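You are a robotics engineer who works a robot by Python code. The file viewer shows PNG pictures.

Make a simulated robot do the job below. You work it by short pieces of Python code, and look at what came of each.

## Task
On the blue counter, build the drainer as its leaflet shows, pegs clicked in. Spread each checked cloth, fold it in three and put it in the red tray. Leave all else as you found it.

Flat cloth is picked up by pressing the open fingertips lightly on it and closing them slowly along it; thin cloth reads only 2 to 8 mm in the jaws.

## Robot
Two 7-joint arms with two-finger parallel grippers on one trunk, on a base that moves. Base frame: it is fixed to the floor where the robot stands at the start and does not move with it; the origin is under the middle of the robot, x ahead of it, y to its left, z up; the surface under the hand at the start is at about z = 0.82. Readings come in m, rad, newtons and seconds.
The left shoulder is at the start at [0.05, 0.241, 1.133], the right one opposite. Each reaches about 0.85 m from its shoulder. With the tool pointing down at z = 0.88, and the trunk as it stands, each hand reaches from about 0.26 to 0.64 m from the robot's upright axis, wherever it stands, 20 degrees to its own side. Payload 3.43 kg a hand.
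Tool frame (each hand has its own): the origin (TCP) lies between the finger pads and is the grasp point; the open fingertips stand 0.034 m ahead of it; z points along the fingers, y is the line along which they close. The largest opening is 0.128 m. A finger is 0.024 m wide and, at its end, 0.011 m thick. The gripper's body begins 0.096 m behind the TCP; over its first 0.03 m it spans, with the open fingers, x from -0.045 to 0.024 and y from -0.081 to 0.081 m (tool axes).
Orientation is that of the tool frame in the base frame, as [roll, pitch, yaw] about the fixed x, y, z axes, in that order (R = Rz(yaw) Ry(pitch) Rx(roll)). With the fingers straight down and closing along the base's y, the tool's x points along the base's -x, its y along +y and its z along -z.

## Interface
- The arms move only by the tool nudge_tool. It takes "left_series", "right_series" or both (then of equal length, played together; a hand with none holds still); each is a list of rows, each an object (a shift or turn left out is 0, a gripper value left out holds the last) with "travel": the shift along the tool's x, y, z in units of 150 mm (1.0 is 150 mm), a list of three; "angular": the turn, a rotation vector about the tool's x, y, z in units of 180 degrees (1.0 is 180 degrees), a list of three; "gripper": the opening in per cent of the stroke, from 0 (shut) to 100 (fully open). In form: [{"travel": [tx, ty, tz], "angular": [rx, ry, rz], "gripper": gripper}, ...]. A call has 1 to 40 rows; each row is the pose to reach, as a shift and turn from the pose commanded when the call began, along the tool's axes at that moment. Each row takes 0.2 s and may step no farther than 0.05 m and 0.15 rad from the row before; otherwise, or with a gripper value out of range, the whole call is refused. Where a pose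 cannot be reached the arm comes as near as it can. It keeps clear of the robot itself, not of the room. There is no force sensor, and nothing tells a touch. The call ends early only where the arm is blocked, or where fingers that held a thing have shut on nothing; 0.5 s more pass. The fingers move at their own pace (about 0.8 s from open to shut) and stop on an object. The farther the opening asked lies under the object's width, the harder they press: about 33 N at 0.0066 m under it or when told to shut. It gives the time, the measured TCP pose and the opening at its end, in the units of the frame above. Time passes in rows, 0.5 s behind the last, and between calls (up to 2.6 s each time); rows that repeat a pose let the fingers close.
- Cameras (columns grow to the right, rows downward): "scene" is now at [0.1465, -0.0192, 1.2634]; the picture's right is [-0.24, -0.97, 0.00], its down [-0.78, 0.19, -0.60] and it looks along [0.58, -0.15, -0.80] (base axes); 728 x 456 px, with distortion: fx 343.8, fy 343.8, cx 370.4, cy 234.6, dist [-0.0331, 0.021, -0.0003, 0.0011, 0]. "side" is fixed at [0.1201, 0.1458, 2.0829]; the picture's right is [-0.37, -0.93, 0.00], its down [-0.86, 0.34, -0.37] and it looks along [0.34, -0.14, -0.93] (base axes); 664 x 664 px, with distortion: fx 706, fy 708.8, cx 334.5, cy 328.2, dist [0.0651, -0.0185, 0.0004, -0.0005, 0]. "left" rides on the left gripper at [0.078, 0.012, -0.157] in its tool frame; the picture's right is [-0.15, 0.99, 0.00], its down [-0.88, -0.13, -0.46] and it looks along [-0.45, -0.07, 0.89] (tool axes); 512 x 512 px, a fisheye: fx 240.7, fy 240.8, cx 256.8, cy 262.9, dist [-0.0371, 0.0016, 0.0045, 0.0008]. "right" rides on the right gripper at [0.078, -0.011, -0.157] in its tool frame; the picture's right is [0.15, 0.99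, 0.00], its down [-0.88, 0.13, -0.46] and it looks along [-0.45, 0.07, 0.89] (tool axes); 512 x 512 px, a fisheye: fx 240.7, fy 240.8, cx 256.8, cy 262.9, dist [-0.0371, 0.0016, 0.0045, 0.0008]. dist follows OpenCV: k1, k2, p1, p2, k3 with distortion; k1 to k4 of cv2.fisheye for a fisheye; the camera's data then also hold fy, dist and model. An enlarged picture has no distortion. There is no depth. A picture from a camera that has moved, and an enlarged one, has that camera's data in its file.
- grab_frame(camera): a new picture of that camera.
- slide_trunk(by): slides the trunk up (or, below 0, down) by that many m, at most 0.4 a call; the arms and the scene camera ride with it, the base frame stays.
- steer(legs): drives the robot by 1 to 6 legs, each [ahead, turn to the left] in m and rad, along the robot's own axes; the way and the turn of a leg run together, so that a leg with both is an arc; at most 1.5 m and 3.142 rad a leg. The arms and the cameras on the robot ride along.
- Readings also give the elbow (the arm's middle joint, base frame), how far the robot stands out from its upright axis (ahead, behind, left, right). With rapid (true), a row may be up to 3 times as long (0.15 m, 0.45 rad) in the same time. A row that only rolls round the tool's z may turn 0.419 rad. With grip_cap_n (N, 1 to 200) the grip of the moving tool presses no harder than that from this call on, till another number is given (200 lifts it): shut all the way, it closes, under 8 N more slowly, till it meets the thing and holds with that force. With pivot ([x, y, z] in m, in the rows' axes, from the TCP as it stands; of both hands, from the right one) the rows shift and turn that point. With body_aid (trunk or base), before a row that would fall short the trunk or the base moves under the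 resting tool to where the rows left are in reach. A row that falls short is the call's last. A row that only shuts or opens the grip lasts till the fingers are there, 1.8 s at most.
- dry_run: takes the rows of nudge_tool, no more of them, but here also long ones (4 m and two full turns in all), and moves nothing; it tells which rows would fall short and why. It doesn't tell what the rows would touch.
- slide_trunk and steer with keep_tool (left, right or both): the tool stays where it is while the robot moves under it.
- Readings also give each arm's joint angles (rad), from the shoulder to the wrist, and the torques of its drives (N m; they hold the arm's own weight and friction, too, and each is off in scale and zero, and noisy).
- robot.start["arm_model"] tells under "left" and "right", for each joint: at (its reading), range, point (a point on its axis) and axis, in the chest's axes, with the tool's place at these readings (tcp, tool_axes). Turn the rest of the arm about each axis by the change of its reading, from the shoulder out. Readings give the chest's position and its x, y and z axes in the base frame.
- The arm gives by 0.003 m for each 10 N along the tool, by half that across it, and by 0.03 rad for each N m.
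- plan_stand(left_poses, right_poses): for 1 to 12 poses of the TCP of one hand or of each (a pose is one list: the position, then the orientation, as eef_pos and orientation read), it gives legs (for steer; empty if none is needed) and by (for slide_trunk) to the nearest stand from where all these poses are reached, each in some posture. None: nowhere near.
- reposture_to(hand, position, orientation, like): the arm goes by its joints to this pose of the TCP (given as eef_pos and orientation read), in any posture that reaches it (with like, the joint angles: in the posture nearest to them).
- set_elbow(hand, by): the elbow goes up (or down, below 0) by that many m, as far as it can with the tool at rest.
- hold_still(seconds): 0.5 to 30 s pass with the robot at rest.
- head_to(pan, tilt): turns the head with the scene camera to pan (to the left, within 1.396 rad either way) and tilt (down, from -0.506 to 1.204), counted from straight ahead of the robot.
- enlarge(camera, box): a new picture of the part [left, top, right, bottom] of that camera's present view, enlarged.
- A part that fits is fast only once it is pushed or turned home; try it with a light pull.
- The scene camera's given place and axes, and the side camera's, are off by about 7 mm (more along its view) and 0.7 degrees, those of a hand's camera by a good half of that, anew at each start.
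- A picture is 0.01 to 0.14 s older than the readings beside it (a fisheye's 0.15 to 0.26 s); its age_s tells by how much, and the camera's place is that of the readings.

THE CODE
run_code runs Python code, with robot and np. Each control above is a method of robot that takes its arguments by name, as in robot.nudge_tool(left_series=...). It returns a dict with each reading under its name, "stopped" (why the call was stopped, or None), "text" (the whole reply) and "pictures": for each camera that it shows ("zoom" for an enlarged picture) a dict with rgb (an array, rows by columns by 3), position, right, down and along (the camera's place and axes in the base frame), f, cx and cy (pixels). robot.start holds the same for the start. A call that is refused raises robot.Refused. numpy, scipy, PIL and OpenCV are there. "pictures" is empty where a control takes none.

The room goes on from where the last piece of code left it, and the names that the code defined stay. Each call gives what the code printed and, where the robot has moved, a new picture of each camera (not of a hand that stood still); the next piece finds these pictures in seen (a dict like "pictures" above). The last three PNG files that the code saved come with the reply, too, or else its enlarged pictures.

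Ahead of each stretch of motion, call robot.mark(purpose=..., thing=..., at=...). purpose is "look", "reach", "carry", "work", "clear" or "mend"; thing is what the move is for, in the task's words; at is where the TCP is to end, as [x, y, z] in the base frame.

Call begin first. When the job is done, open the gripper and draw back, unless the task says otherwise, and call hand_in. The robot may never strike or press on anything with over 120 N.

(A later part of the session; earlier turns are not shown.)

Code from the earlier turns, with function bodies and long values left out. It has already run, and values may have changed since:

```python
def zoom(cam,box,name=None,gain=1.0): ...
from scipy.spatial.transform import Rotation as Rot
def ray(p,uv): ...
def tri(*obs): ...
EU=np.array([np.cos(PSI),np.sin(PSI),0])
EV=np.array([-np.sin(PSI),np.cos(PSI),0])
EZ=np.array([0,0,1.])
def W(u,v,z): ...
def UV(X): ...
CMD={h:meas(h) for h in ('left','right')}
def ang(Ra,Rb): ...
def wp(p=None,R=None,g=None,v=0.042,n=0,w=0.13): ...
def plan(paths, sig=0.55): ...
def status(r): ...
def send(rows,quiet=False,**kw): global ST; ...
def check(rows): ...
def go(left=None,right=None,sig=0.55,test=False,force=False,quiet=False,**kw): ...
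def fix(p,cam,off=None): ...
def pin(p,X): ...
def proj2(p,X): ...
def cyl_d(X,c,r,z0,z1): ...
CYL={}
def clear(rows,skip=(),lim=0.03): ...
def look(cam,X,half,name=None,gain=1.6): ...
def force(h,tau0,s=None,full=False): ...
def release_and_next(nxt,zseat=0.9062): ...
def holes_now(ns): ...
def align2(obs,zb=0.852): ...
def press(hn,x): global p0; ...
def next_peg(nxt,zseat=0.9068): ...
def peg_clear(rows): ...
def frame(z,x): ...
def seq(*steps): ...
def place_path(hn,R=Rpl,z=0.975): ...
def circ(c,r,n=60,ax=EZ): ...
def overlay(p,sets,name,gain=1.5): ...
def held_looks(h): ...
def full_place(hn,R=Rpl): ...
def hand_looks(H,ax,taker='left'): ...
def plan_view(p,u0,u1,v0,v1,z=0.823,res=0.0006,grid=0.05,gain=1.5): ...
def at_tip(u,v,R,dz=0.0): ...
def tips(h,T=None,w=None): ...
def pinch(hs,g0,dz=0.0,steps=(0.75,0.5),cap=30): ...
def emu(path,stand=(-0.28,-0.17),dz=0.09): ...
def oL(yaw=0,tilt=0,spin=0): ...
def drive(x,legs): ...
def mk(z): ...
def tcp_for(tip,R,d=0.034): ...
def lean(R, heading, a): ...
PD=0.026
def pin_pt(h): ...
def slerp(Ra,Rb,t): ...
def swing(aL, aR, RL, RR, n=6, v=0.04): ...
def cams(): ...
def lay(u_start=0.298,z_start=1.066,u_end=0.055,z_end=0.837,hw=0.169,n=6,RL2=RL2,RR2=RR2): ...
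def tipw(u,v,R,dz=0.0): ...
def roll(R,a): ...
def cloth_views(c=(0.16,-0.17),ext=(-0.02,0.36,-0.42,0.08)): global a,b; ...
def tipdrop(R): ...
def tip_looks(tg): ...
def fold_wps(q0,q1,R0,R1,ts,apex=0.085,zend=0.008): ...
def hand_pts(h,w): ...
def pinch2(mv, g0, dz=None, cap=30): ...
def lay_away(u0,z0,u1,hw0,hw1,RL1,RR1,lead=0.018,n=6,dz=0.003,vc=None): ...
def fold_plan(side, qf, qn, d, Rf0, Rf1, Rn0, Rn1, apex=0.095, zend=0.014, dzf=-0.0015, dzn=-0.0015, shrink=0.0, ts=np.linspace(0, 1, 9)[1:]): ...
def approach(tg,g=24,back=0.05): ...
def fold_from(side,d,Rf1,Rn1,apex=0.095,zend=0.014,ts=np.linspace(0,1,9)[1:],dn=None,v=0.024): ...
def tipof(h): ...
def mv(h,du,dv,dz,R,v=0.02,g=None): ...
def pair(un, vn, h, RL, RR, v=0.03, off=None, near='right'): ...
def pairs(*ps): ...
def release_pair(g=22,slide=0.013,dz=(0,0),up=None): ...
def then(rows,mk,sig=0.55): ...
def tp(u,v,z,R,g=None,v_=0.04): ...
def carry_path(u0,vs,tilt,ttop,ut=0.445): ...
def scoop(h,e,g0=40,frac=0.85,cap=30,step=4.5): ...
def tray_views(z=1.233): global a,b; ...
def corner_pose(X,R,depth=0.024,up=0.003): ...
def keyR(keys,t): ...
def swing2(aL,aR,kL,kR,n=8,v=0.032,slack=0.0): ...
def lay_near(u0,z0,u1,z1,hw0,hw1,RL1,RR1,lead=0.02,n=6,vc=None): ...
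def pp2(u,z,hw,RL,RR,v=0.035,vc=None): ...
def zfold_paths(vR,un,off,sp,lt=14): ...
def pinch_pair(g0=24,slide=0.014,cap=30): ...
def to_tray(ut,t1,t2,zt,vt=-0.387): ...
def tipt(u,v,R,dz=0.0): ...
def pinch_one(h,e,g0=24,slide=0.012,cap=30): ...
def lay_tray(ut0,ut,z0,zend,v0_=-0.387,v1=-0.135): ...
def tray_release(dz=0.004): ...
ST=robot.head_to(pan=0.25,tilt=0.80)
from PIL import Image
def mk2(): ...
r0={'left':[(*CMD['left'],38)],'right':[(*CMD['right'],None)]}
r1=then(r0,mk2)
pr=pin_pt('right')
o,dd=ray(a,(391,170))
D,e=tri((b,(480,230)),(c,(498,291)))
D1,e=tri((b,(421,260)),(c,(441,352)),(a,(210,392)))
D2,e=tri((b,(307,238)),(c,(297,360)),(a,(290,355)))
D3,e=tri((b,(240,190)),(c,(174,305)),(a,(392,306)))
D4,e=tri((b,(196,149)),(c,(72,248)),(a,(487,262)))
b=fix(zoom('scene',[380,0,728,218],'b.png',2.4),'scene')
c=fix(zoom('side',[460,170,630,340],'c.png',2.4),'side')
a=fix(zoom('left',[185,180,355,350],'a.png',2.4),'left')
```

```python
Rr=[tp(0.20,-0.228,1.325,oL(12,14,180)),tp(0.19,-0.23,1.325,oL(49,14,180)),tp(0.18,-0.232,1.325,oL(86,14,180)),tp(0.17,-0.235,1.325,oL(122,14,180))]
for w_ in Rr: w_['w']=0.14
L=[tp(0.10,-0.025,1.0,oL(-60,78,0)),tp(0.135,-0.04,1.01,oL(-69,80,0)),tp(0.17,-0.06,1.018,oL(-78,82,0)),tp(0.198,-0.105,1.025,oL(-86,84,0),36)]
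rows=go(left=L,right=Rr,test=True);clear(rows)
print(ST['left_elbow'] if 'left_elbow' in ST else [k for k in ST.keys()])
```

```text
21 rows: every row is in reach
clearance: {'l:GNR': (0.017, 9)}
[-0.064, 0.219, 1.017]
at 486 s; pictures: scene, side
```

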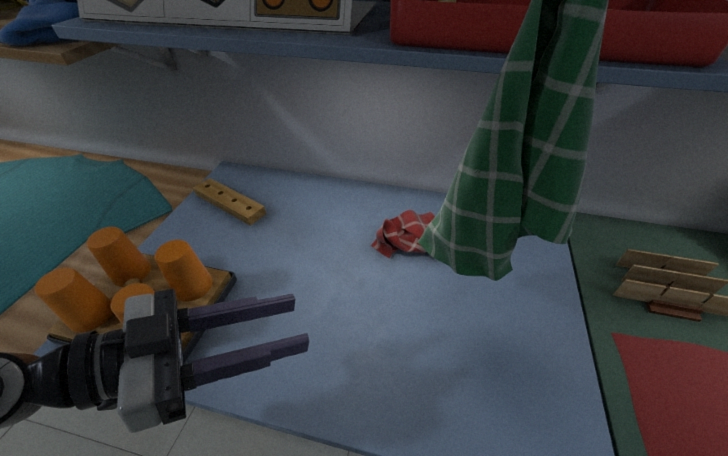

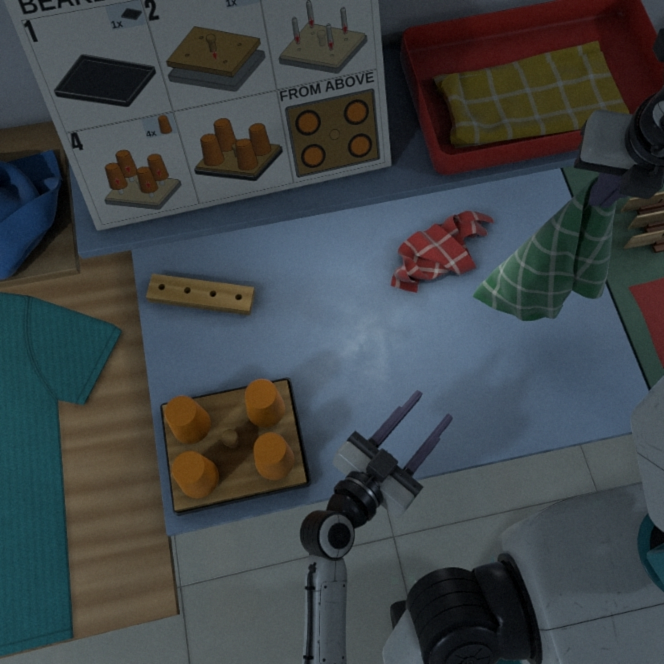

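```python
Rr=[tp(0.20,-0.228,1.338,oL(12,14,180)),tp(0.19,-0.232,1.35,oL(49,14,180)),tp(0.18,-0.236,1.36,oL(86,14,180)),tp(0.17,-0.24,1.362,oL(122,14,180))]
for w_ in Rr: w_['w']=0.14
L=[tp(0.10,-0.03,1.025,oL(-59,78,0)),tp(0.135,-0.05,1.047,oL(-68,80,0)),tp(0.17,-0.075,1.058,oL(-77,82,0)),tp(0.198,-0.115,1.062,oL(-85,84,0),36)]
rows=go(left=L,right=Rr,test=True);clear(rows,lim=0.07)
if 'every row' in check(rows):
    robot.mark(purpose='reach',thing='green checked cloth',at=list(map(float,rows['left'][-1][0])))
    send(rows)
    r=robot.hold_still(seconds=1.0);print(UV(np.array(r['left_elbow'])))
    Dg=W(0.208,-0.22,1.06)
    a=look('left',Dg,50,'a.png',2.4)
    b=look('scene',Dg,100,'b.png',2.2)
    c=look('side',Dg,70,'c.png',2.4)
```

```text
21 rows: every row is in reach
clearance: {'l:GFR': (0.066, 14), 'l:GNR': (0.042, 8)}
t 490.6 stopped=None
 left p=[ 0.4495 -0.1922  1.0643] dp(mm)=[-0.1 -0.2 -0.8] dR(deg)=[0.13 0.2  0.03] w=0.0452 q=[ 0.419  0.571 -0.272  1.731  1.983 -1.223 -1.108]
 right p=[ 0.4031 -0.3473  1.3898] dp(mm)=[ 0.1  0.1 -1.3] dR(deg)=[-0.06 -0.36 -0.04] w=0.0017 q=[ 2.59  -0.031 -2.553  0.642 -0.033  2.012 -1.613]
[-0.0965  0.2307  0.99  ]
at 492 s; pictures: scene, right, left, side, a.png, b.png, c.png
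```

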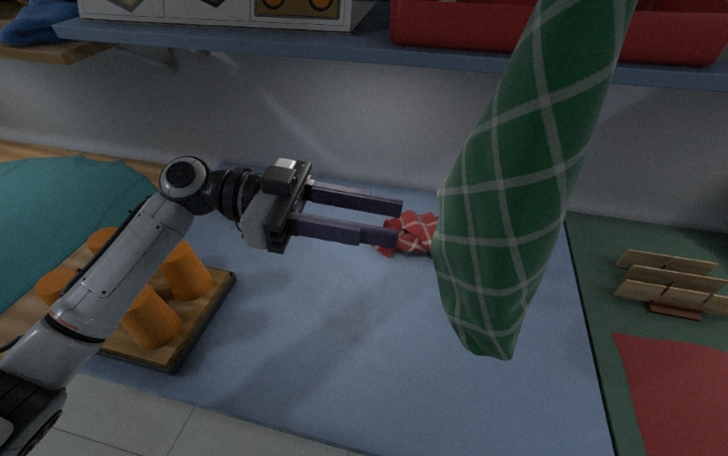

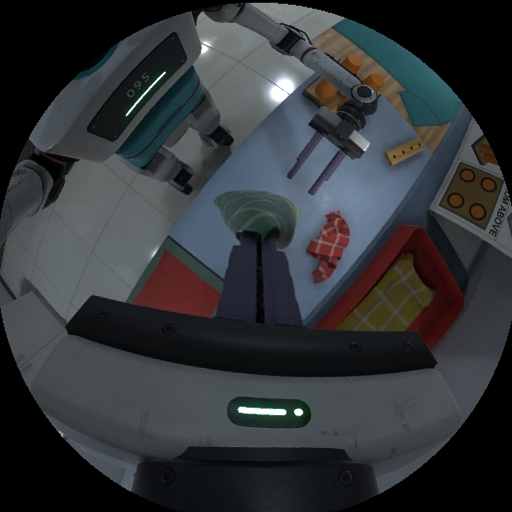

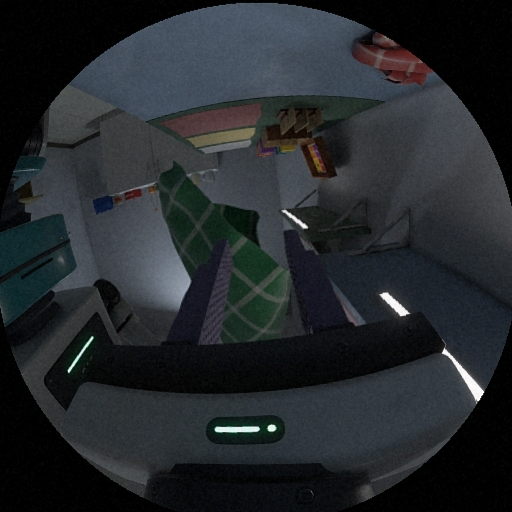

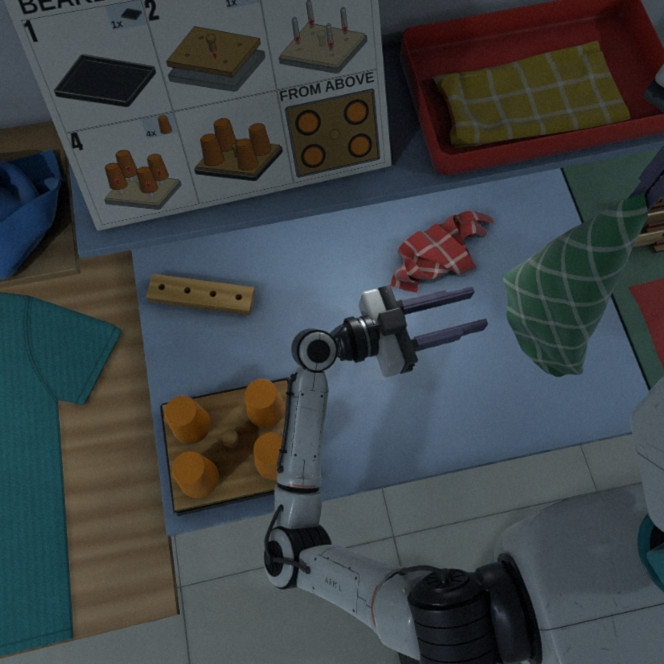

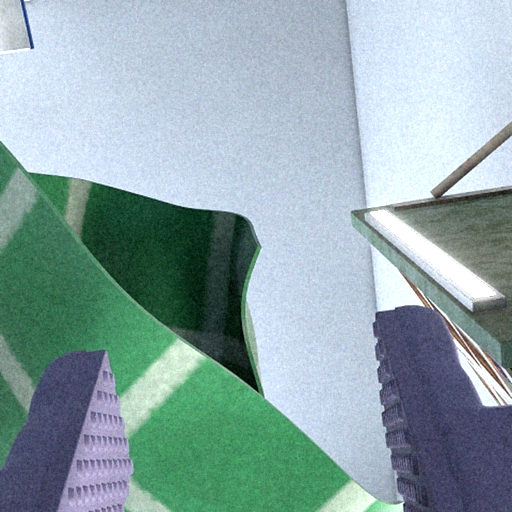

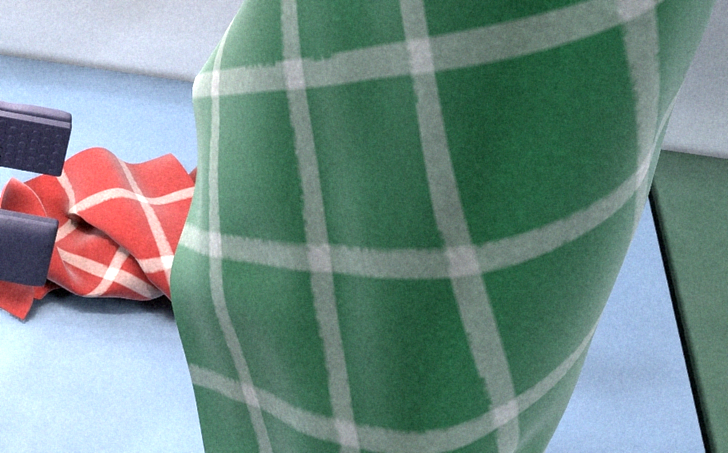

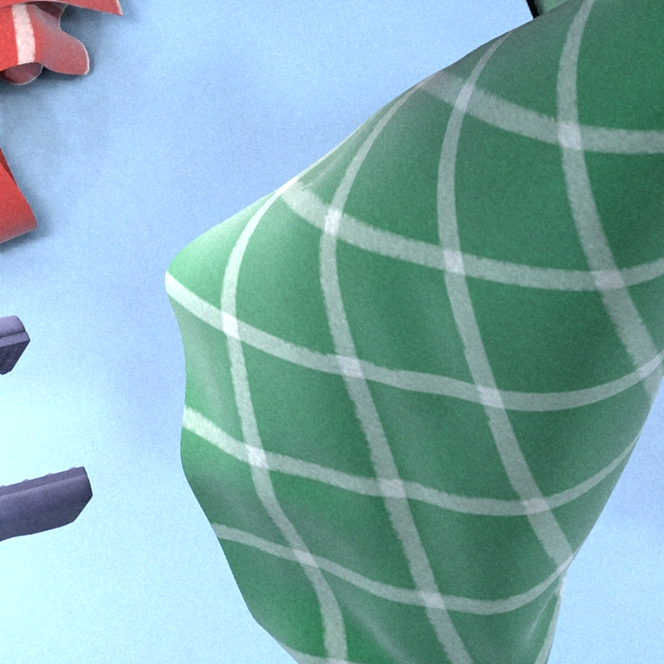

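```python
pr=pin_pt('right');print('pin',UV(pr))
th=np.radians(147);o0=np.array([0.1877-0.2091,-0.2627+0.2246]);o1=np.array([[np.cos(th),-np.sin(th)],[np.sin(th),np.cos(th)]])@o0
Dp=pr+o1[0]*EU+o1[1]*EV+(1.0247-1.3289)*EZ;print('pred',UV(Dp),proj2(a,np.array([Dp])))
o,dd=ray(a,(262,245))
for vv in np.arange(-0.19,-0.251,-0.01):
    t=(vv-UV(o)[1])/(dd@EV);Y=o+t*dd;print(np.round(UV(Y),3),round(np.linalg.norm(Y-pr),3))
for nm,ob in (('s1',((b,(192,90)),(c,(165,278)),(a,(360,487)))),('s2',((b,(180,238)),(c,(184,412)),(a,(192,348)))),('s3',((b,(190,370)),(c,(214,528)),(a,(25,175))))):
    X,e=tri(*ob);print(nm,UV(X),e)
print(UV(tipof('left')))
```

```text
pin [ 0.1705 -0.2408  1.3659]
pred [ 0.2092 -0.2205  1.0617] [[260.3683 274.4805]]
[ 0.209 -0.19   1.049] 0.323
[ 0.209 -0.2    1.051] 0.32
[ 0.21  -0.21   1.052] 0.317
[ 0.211 -0.22   1.054] 0.315
[ 0.211 -0.23   1.056] 0.313
[ 0.212 -0.24   1.057] 0.311
[ 0.213 -0.25   1.059] 0.31
s1 [ 0.2213 -0.1563  1.0989] [0.0014, 0.0016, 0.0007]
s2 [ 0.1887 -0.1608  1.0624] [0.0022, 0.0014, 0.0011]
s3 [ 0.1609 -0.1717  1.0243] [0.0005, 0.0004, 0.0008]
[ 0.198 -0.115  1.062]
at 492 s; pictures: none, as the robot has not moved
```

```python
XD=W(0.210,-0.221,1.055);R=oL(-104,99,0)
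pD=corner_pose(XD,R,depth=0.024,up=0.003)
robot.mark(purpose='reach',thing='green checked cloth',at=list(map(float,pD)))
r=robot.set_elbow(hand='left',by=0.2);ST=r;print(status(r),UV(np.array(r['left_elbow'])))
L=[wp(pD-0.118*R[:,2],slerp(CMD['left'][1],R,0.85),29,v=0.03),wp(pD-0.05*R[:,2],R,v=0.025)]
rows=go(left=L,test=True);clear(rows,lim=0.07)
```

```text
t 494.1 stopped=None
 left p=[ 0.4495 -0.1926  1.0648] dp(mm)=[-0.1 -0.6 -0.3] dR(deg)=[-0.01 -0.2   0.19] w=0.0452 q=[ 1.018  1.021 -1.271  1.735  2.815 -0.787 -1.653]
 right p=[ 0.4033 -0.3474  1.3895] dp(mm)=[ 0.3  0.  -1.6] dR(deg)=[-0.06 -0.36 -0.04] w=0.0017 q=[ 2.588 -0.033 -2.552  0.639 -0.035  2.016 -1.611] [-0.0664  0.3216  1.134 ]
8 rows: every row is in reach
clearance: {}
at 494 s; pictures: scene, left, side
```

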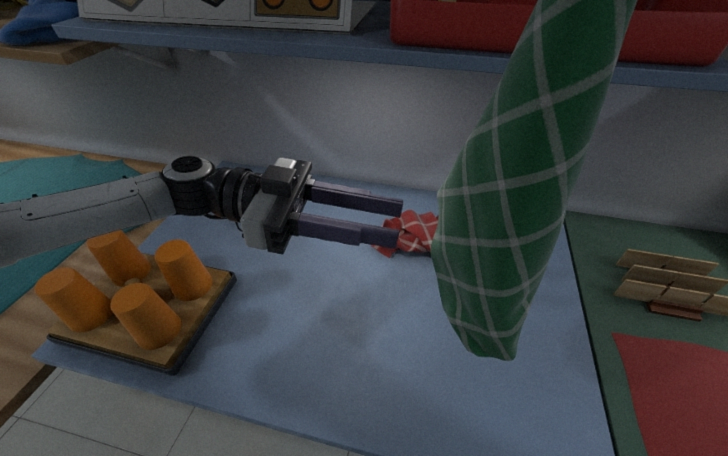

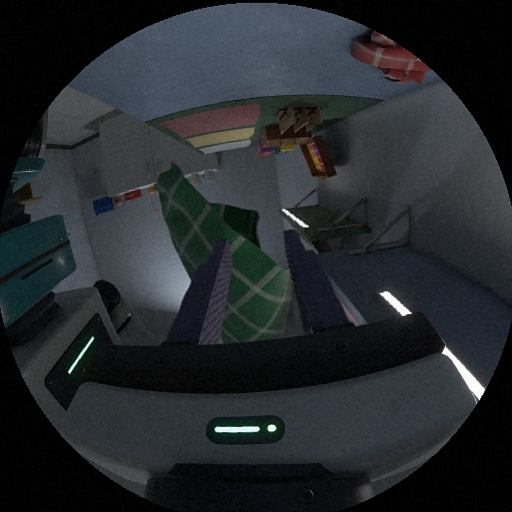

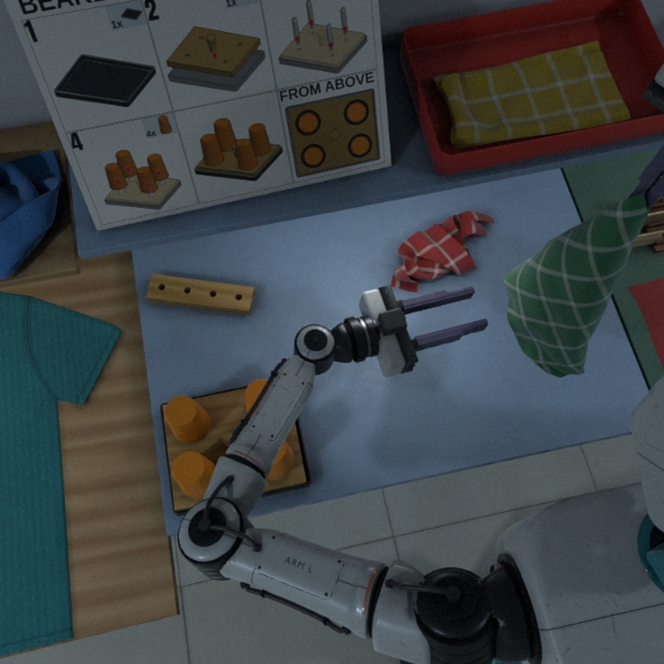

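```python
from scipy.optimize import least_squares
print([k for k in ST.keys() if 'chest' in k])
AM=robot.start['arm_model']
def chest():
    return np.array(ST['chest_position'] if 'chest_position' in ST else ST[[k for k in ST if 'chest' in k][0]],float)
for k in ST:
    if 'chest' in k: print(k,ST[k])
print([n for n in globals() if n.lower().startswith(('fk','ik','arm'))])
print(CYL)
```

```text
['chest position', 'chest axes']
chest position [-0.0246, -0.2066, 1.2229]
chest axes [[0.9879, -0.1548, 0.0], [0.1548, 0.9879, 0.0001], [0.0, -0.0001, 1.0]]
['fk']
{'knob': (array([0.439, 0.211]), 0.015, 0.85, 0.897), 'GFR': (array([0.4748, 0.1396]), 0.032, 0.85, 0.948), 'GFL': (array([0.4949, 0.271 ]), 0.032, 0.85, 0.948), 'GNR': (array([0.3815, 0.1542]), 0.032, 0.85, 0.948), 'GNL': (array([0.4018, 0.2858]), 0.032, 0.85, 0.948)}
at 494 s; pictures: none, as the robot has not moved
```

```python
def fk2(h,q):
    m=AM[h];A=np.array(ST['chest axes']).T;c0_=np.array(ST['chest position'])
    Rm=np.eye(3);t=np.zeros(3);pts=[]
    for i in range(7):
        p=np.array(m['point'][i]);ax=np.array(m['axis'][i]);ax=ax/np.linalg.norm(ax)
        pts.append(c0_+A@(Rm@p+t))
        Ri=Rot.from_rotvec(ax*(q[i]-m['at'][i])).as_matrix()
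        t=Rm@(p-Ri@p)+t;Rm=Rm@Ri
    return c0_+A@(Rm@np.array(m['tcp'])+t),A@Rm@np.array(m['tool_axes']).T,np.array(pts)
p_,R_,pts=fk2('left',ST['left_joint angles']);print(p_-CMD['left'][0],np.degrees(ang(R_,CMD['left'][1])),UV(pts[3]),UV(np.array(ST['left_elbow'])))
def ik_sw(h,p,R,ze,q0):
    rg=np.array(AM[h]['range'])
    def f(q):
        a_,b_,P_=fk2(h,q);return np.r_[(a_-p)*10,Rot.from_matrix(b_@R.T).as_rotvec(),(P_[3][2]-ze)*2]
    s=least_squares(f,np.clip(q0,rg[:,0]+1e-3,rg[:,1]-1e-3),bounds=(rg[:,0],rg[:,1]));return s.x,np.linalg.norm(s.fun[:6])
def fore_gap(h,q):
    P_=fk2(h,q)[2];X=P_[3]+np.linspace(0,1,20)[:,None]*(P_[5]-P_[3])
    return min((cyl_d(X,*c_)-0.05).min() for c_ in CYL.values())
for nm,Rq in (('99',oL(-104,99,0)),('92',oL(-104,92,0))):
  for ze in (0.95,1.0,1.05,1.1,1.15):
    q,e=ik_sw('left',corner_pose(XD,Rq),Rq,ze,ST['left_joint angles']);print(nm,ze,np.round(q,2),round(e,4),np.round(UV(fk2('left',q)[2][3]),3),round(fore_gap('left',q),3))
```

```text
[-0.0002 -0.0007 -0.0004] 0.2776853397128471 [-0.0669  0.3217  1.1344] [-0.0664  0.3216  1.134 ]
99 0.95 [ 0.59 -0.06 -0.09  1.18  1.75 -1.66 -1.34] 0.0195 [-0.032  0.047  0.977] 0.131
99 1.0 [ 0.7   0.21 -0.55  1.15  2.21 -1.4  -1.47] 0.0 [-0.012  0.121  1.   ] 0.077
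99 1.05 [ 0.9   0.4  -1.05  1.15  2.69 -1.22 -1.7 ] 0.0 [0.015 0.172 1.05 ] 0.068
99 1.1 [ 1.01  0.44 -1.24  1.16  2.86 -1.19 -1.78] 0.0225 [0.027 0.183 1.076] 0.083
99 1.15 [ 1.05  0.45 -1.28  1.16  2.86 -1.18 -1.77] 0.0616 [0.031 0.186 1.085] 0.09
92 0.95 [ 0.61 -0.06 -0.08  1.25  1.65 -1.68 -1.27] 0.0218 [-0.027  0.048  0.981] 0.132
92 1.0 [ 0.7   0.19 -0.47  1.22  2.02 -1.44 -1.35] 0.0 [-0.01   0.116  1.   ] 0.082
92 1.05 [ 0.9   0.41 -0.95  1.22  2.49 -1.21 -1.54] 0.0 [0.013 0.175 1.05 ] 0.068
92 1.1 [ 1.1   0.49 -1.34  1.22  2.86 -1.12 -1.74] 0.0009 [0.033 0.196 1.099] 0.1
92 1.15 [ 1.14  0.5  -1.38  1.23  2.86 -1.11 -1.73] 0.0416 [0.036 0.199 1.109] 0.11
at 494 s; pictures: none, as the robot has not moved
```

```python
print(UV(tipof('left')),UV(tipof('right')))
XD=W(0.210,-0.221,1.055);R=oL(-104,98,0)
pD=corner_pose(XD,R,depth=0.024,up=0.003)
L=[wp(pD-0.118*R[:,2],slerp(CMD['left'][1],R,0.85),29,v=0.03),wp(pD-0.052*R[:,2],R,v=0.025)]
rows=go(left=L,test=True);clear(rows,lim=0.07)
robot.mark(purpose='reach',thing='green checked cloth',at=list(map(float,pD)))
send(rows);print(UV(np.array(ST['left_elbow'])))
aD=a
a=look('left',XD,45,None,2.4)
overlay(a,[tips('left',(pD,R)),[XD]],'a.png',2.4)
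```

```text
[ 0.198 -0.115  1.062] [ 0.17  -0.24   1.362]
8 rows: every row is in reach
clearance: {}
t 496.3 stopped=None
 left p=[ 0.4661 -0.272   1.049 ] dp(mm)=[-0.6 -0.2 -0.4] dR(deg)=[ 0.02 -0.23  0.08] w=0.0372 q=[ 0.834  0.408 -0.843  1.086  2.536 -1.388 -1.628]
 right p=[ 0.4025 -0.3472  1.3893] dp(mm)=[-0.5  0.2 -1.8] dR(deg)=[-0.06 -0.36 -0.04] w=0.0017 q=[ 2.594 -0.028 -2.552  0.656 -0.035  2.005 -1.611]
[0.0021 0.1775 1.039 ]
at 497 s; pictures: scene, left, side, a.png
```

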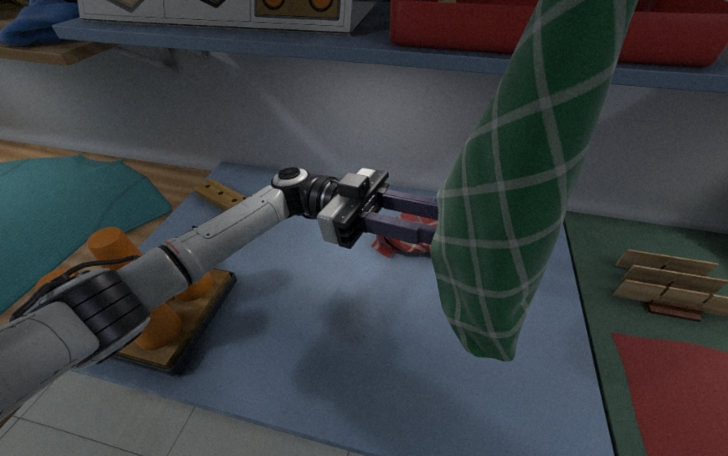

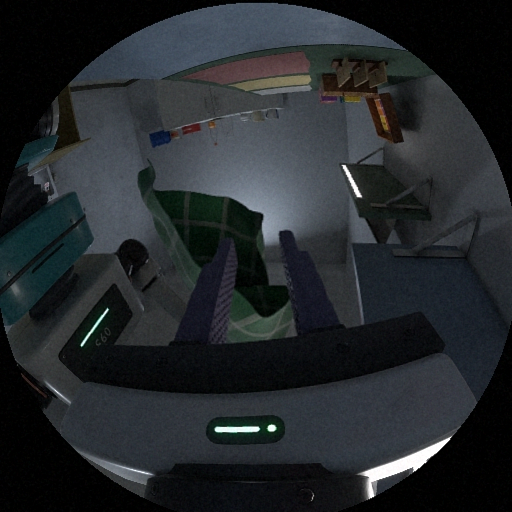

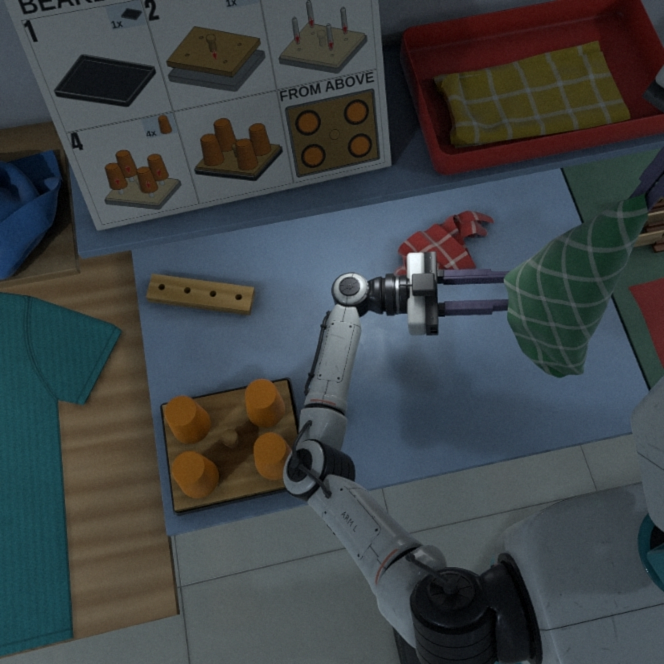

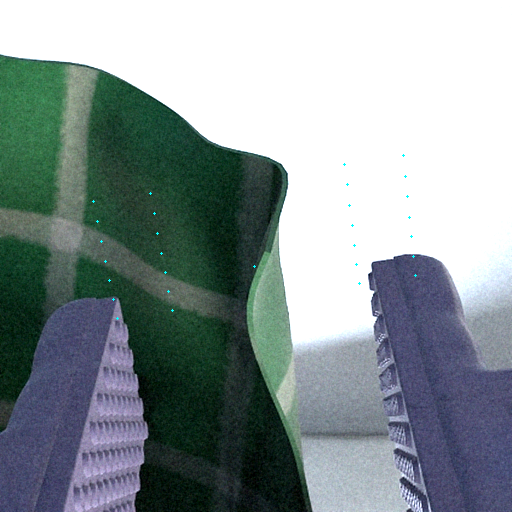

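```python
z=fix(zoom('left',[232,195,292,255],'b.png',3.0),'left')
Image.open('b.png').resize((1024,1024),Image.LANCZOS).save('b.png')
for u0 in ((262,245),(244,305),(250,222)):
  for u1 in ((283,168),(278,225),(268,245),(248,315)):
    X,e=tri((aD,u0),(a,u1));print(u0,u1,np.round(UV(X),3),e,round(np.linalg.norm(X-pr),3))
im=np.clip(np.asarray(aD['rgb']).astype(float)*3,0,255).astype(np.uint8)[170:420,140:390]
Image.fromarray(im).resize((1000,1000),Image.LANCZOS).save('c.png')
```

```text
(262, 245) (283, 168) [ 0.21  -0.259  1.057] [0.0044, 0.0044] 0.312
(262, 245) (278, 225) [ 0.211 -0.238  1.056] [0.0009, 0.0009] 0.312
(262, 245) (268, 245) [ 0.211 -0.229  1.055] [0.0003, 0.0003] 0.313
(262, 245) (248, 315) [ 0.211 -0.203  1.053] [0.0023, 0.0023] 0.318
(244, 305) (283, 168) [ 0.202 -0.299  1.079] [0.0088, 0.0088] 0.295
(244, 305) (278, 225) [ 0.203 -0.275  1.077] [0.0044, 0.0044] 0.292
(244, 305) (268, 245) [ 0.203 -0.263  1.076] [0.0036, 0.0036] 0.293
(244, 305) (248, 315) [ 0.204 -0.232  1.071] [0.0002, 0.0002] 0.297
(250, 222) (283, 168) [ 0.21  -0.254  1.052] [0.0009, 0.0009] 0.317
(250, 222) (278, 225) [ 0.211 -0.232  1.051] [0.0022, 0.0022] 0.317
(250, 222) (268, 245) [ 0.211 -0.223  1.05 ] [0.0027, 0.0027] 0.319
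(250, 222) (248, 315) [ 0.211 -0.198  1.048] [0.0051, 0.0051] 0.323
at 497 s; pictures: b.png, c.png
```

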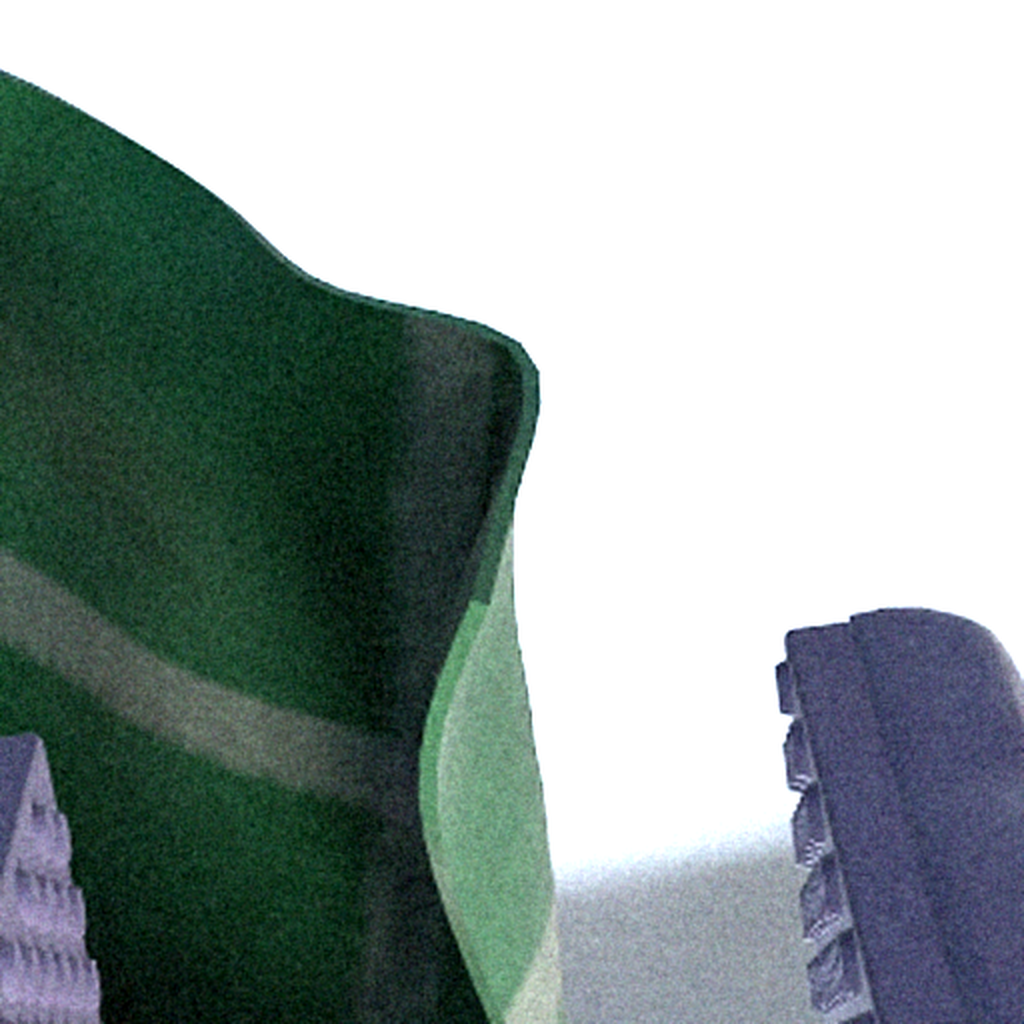

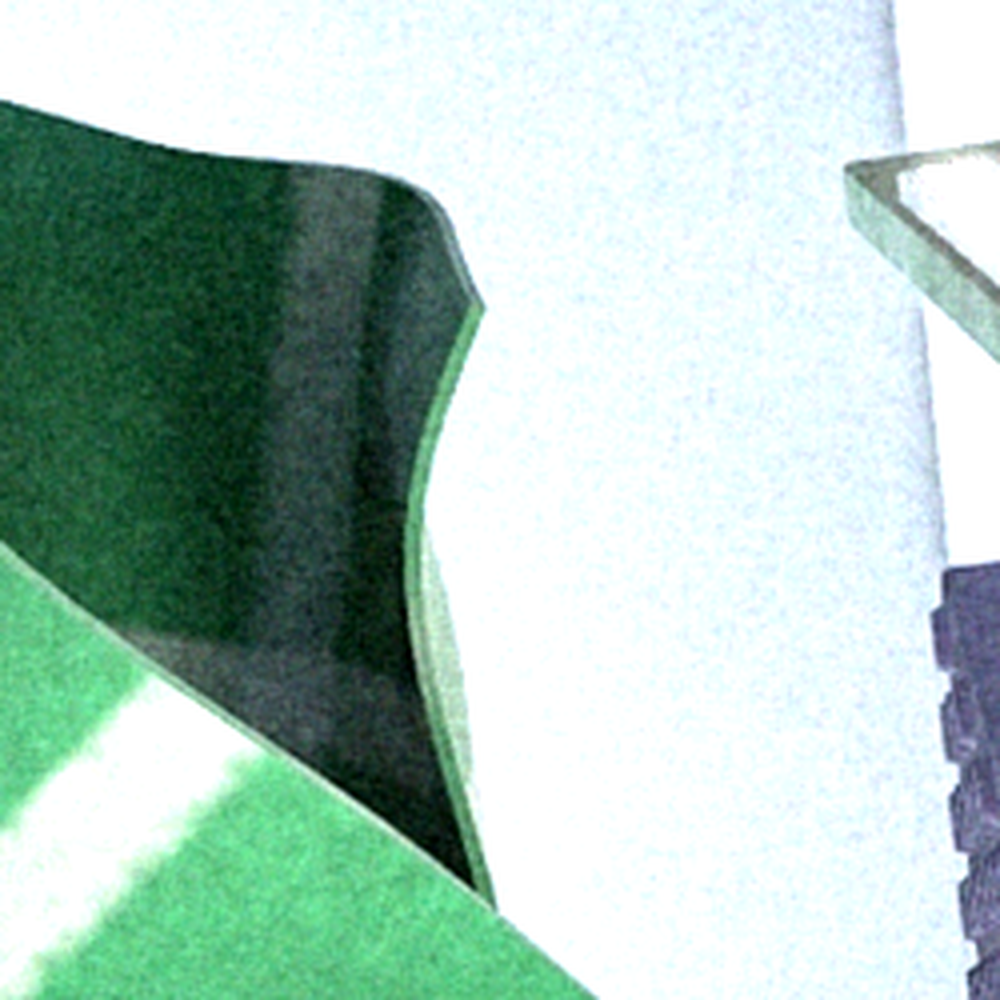

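```python
XD,e=tri((aD,(261,246)),(z,(240,301)));print(UV(XD),e)
R=oL(-104,98,0)
pD=corner_pose(XD,R,depth=0.023,up=0.003)
rows=plan({'left':[wp(pD,R,27,v=0.022)]})
rows['left']+=[(pD,R,0)]*2
print(check(rows))
robot.mark(purpose='reach',thing='green checked cloth',at=list(map(float,pD)))
send(rows,grip_cap_n=30)
a=look('left',XD,45,'a.png',2.6)
```

```text
[ 0.2109 -0.2274  1.0556] [0.0001, 0.0001]
every row is in reach
t 498.9 stopped=None
 left p=[ 0.4468 -0.3255  1.0564] dp(mm)=[ 0.  -0.8 -0.7] dR(deg)=[ 0.14 -0.24  0.07] w=0.0019 q=[ 0.801  0.311 -0.801  1.155  2.424 -1.285 -1.562]
 right p=[ 0.4026 -0.3475  1.3894] dp(mm)=[-0.4 -0.1 -1.7] dR(deg)=[-0.06 -0.36 -0.15] w=0.0017 q=[ 2.592 -0.03  -2.552  0.646 -0.035  2.011 -1.611]
at 499 s; pictures: scene, left, side, a.png
```

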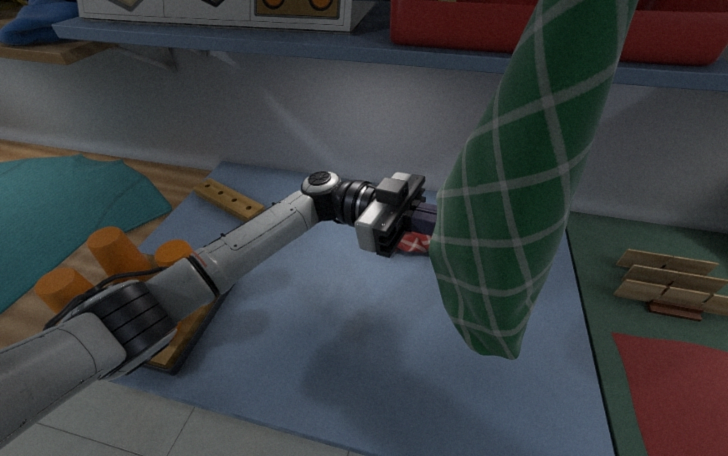

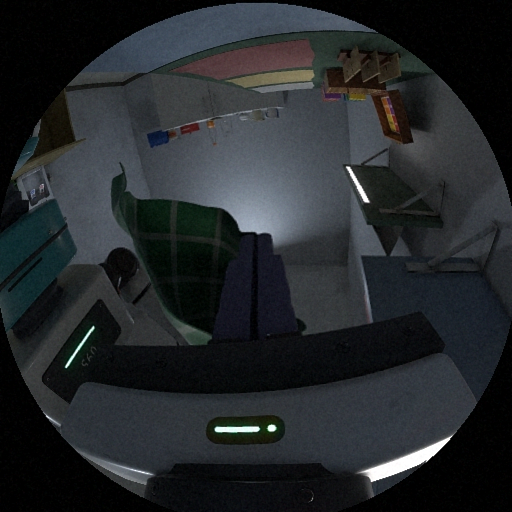

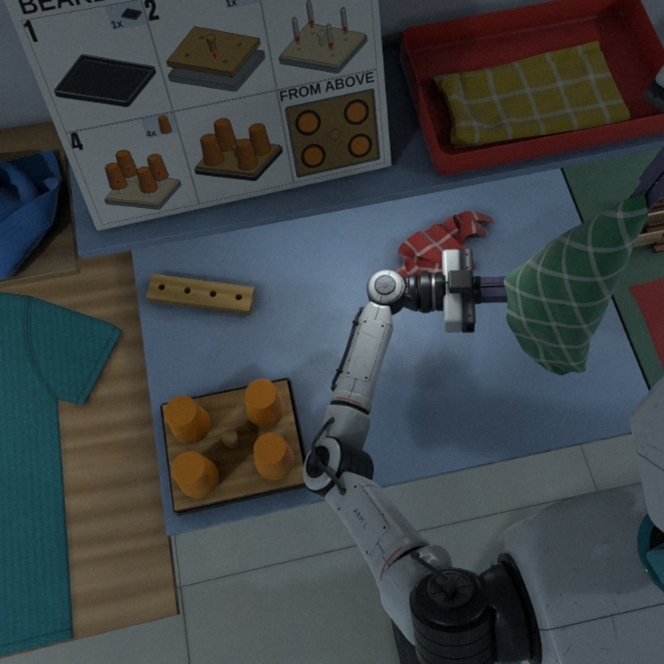

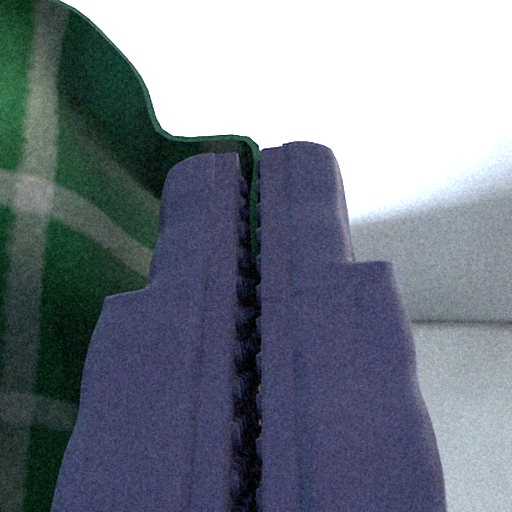

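```python
print(UV(pin_pt('left')),UV(pin_pt('right')))
KR=[(0.10,-0.27,1.35,oL(112,16,180)),(0.06,-0.31,1.32,oL(100,20,180)),(0.04,-0.34,1.26,oL(94,23,180)),(0.02,-0.35,1.17,oL(91,25,180)),(0.0,-0.351,1.10,oL(90,25,180))]
KL=[(0.208,-0.21,1.06,oL(-108,92,0)),(0.18,-0.14,1.07,oL(-108,80,0)),(0.11,-0.06,1.09,oL(-100,64,0)),(0.04,-0.005,1.11,oL(-92,49,0)),(0.0,0.011,1.10,oL(-88,40,0))]
mkp=lambda K,v=0.032:[wp(tcp_for(W(u,vv,z),R,PD),R,v=v) for u,vv,z,R in K]
rows=go(left=mkp(KL),right=mkp(KR),test=True);clear(rows,lim=0.05)
d_=[np.linalg.norm((a_[0]+PD*a_[1][:,2])-(b_[0]+PD*b_[1][:,2])) for a_,b_ in zip(rows['left'],rows['right'])];print(np.round(d_,3))
```

```text
[ 0.2073 -0.2418  1.0607] [ 0.1705 -0.2408  1.3659]
16 rows: every row is in reach
clearance: {}
[0.307 0.307 0.311 0.313 0.316 0.321 0.321 0.322 0.328 0.332 0.335 0.342 0.35  0.355 0.36  0.362]
at 499 s; pictures: scene, side
```

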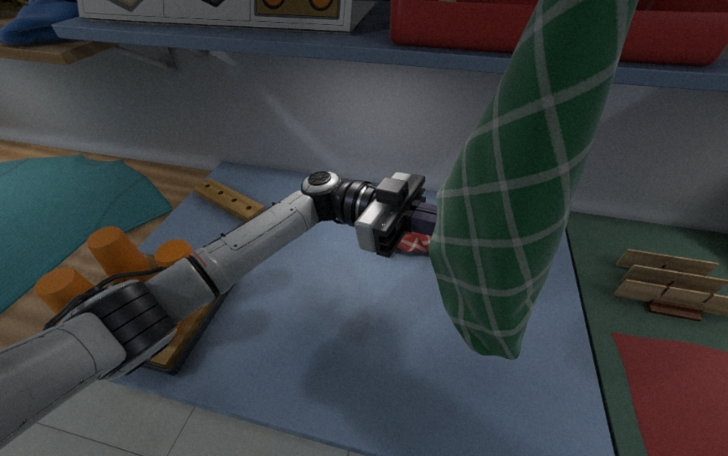

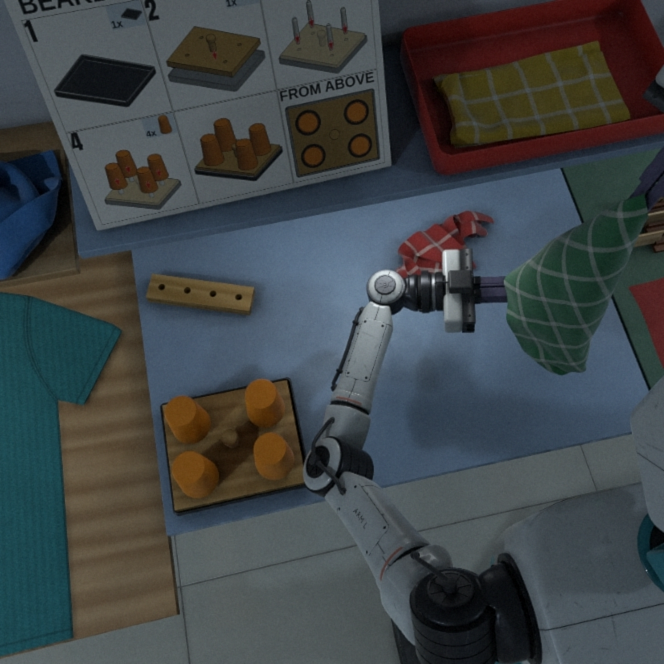

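```python
KR[-1]=(0.0,-0.348,1.10,oL(90,25,180));KL[-1]=(0.0,0.008,1.10,oL(-88,40,0))
rows=go(left=mkp(KL,0.028),right=mkp(KR,0.028),test=True)
robot.mark(purpose='work',thing='green checked cloth',at=list(map(float,rows['left'][-1][0])))
send(rows);print(UV(np.array(ST['left_elbow'])))
r=robot.head_to(pan=0.0,tilt=0.95);ST=r
a=look('scene',W(0.0,-0.17,0.98),230,'a.png',2.0)
b=look('side',W(0.0,-0.17,1.0),150,'b.png',2.2)
```

```text
18 rows: every row is in reach
t 502.9 stopped=None
 left p=[ 0.2725 -0.0536  1.1186] dp(mm)=[-0.8 -1.1 -1.3] dR(deg)=[-0.   -0.07  0.02] w=0.0019 q=[ 0.918  1.651 -0.607  2.424  2.307 -1.213 -0.766]
 right p=[ 0.2142 -0.4318  1.1232] dp(mm)=[ 0.7 -0.3 -0.4] dR(deg)=[0.12 0.17 0.21] w=0.0017 q=[ 2.505  1.323 -2.065  2.421 -0.904  1.307 -0.518]
[-0.223   0.3766  1.245 ]
at 505 s; pictures: scene, right, left, side, a.png, b.png
```

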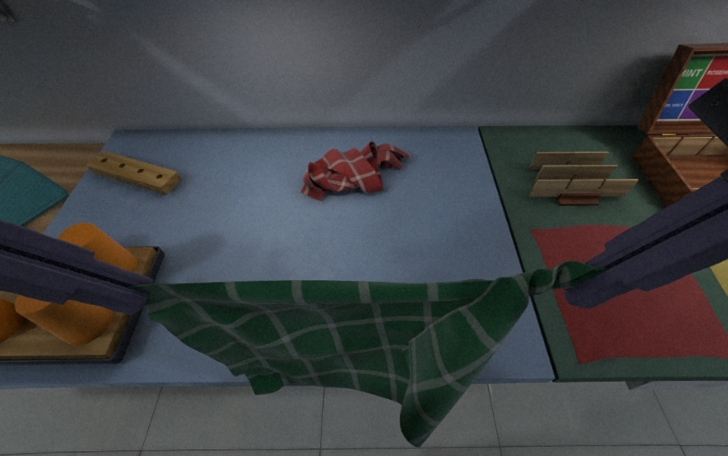

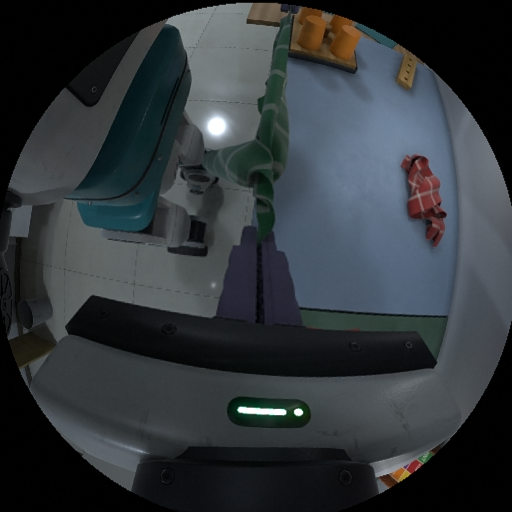

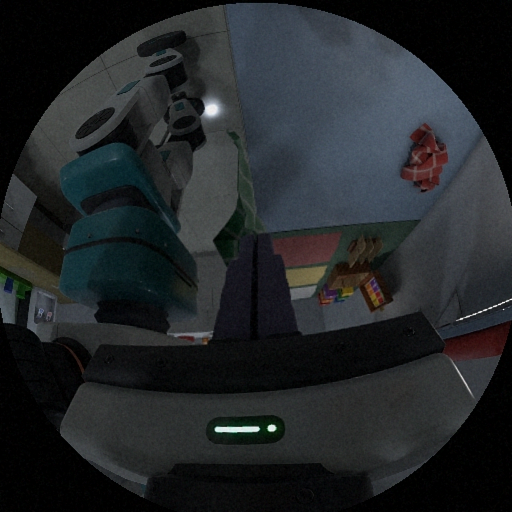

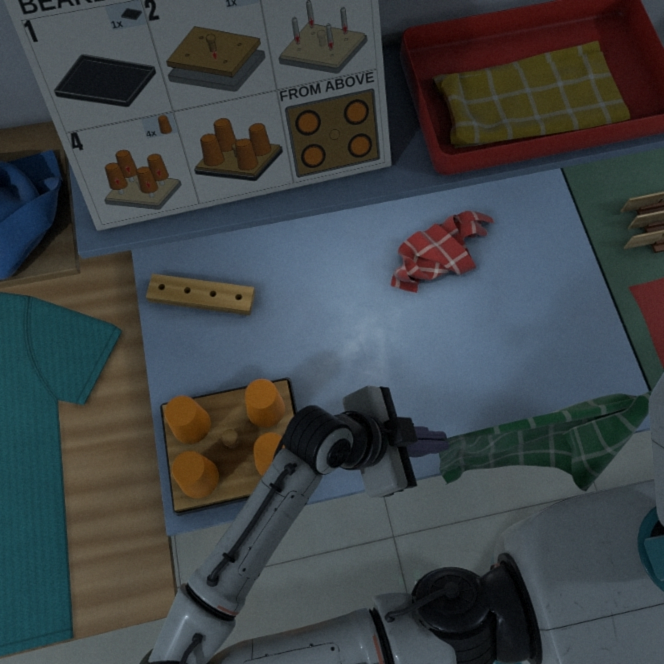

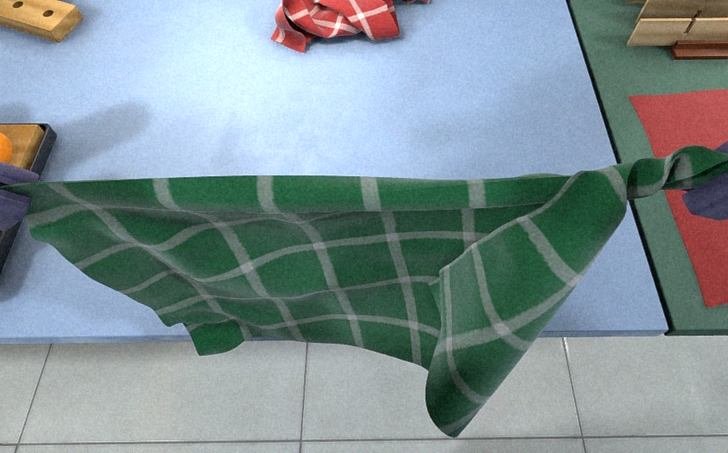

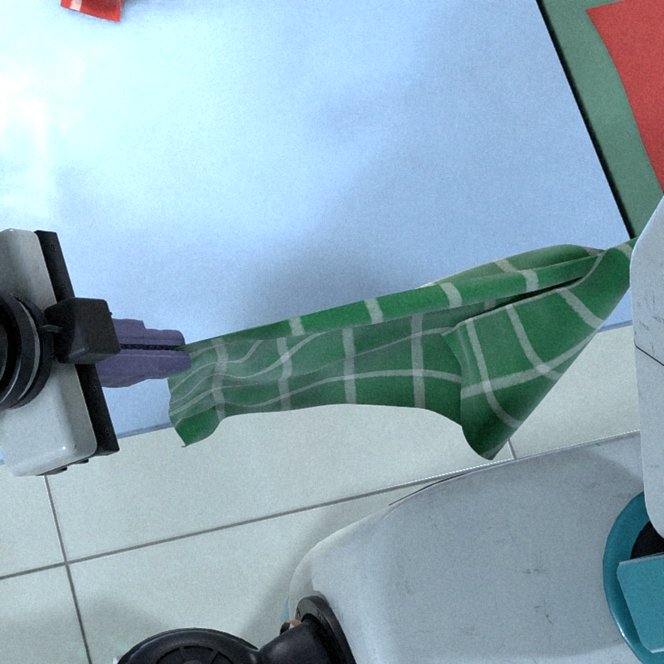

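```python
a=fix(zoom('scene',[480,230,620,318],'a.png',3.0),'scene')
Image.open('a.png').resize((1456,906),Image.LANCZOS).save('a.png')
b=fix(zoom('right',[195,110,335,250],'b.png',2.4),'right')
Image.open('b.png').resize((1024,1024),Image.LANCZOS).save('b.png')
c=fix(zoom('side',[540,370,664,494],'c.png',2.6),'side')
```

```text
at 505 s; pictures: a.png, b.png, c.png
```

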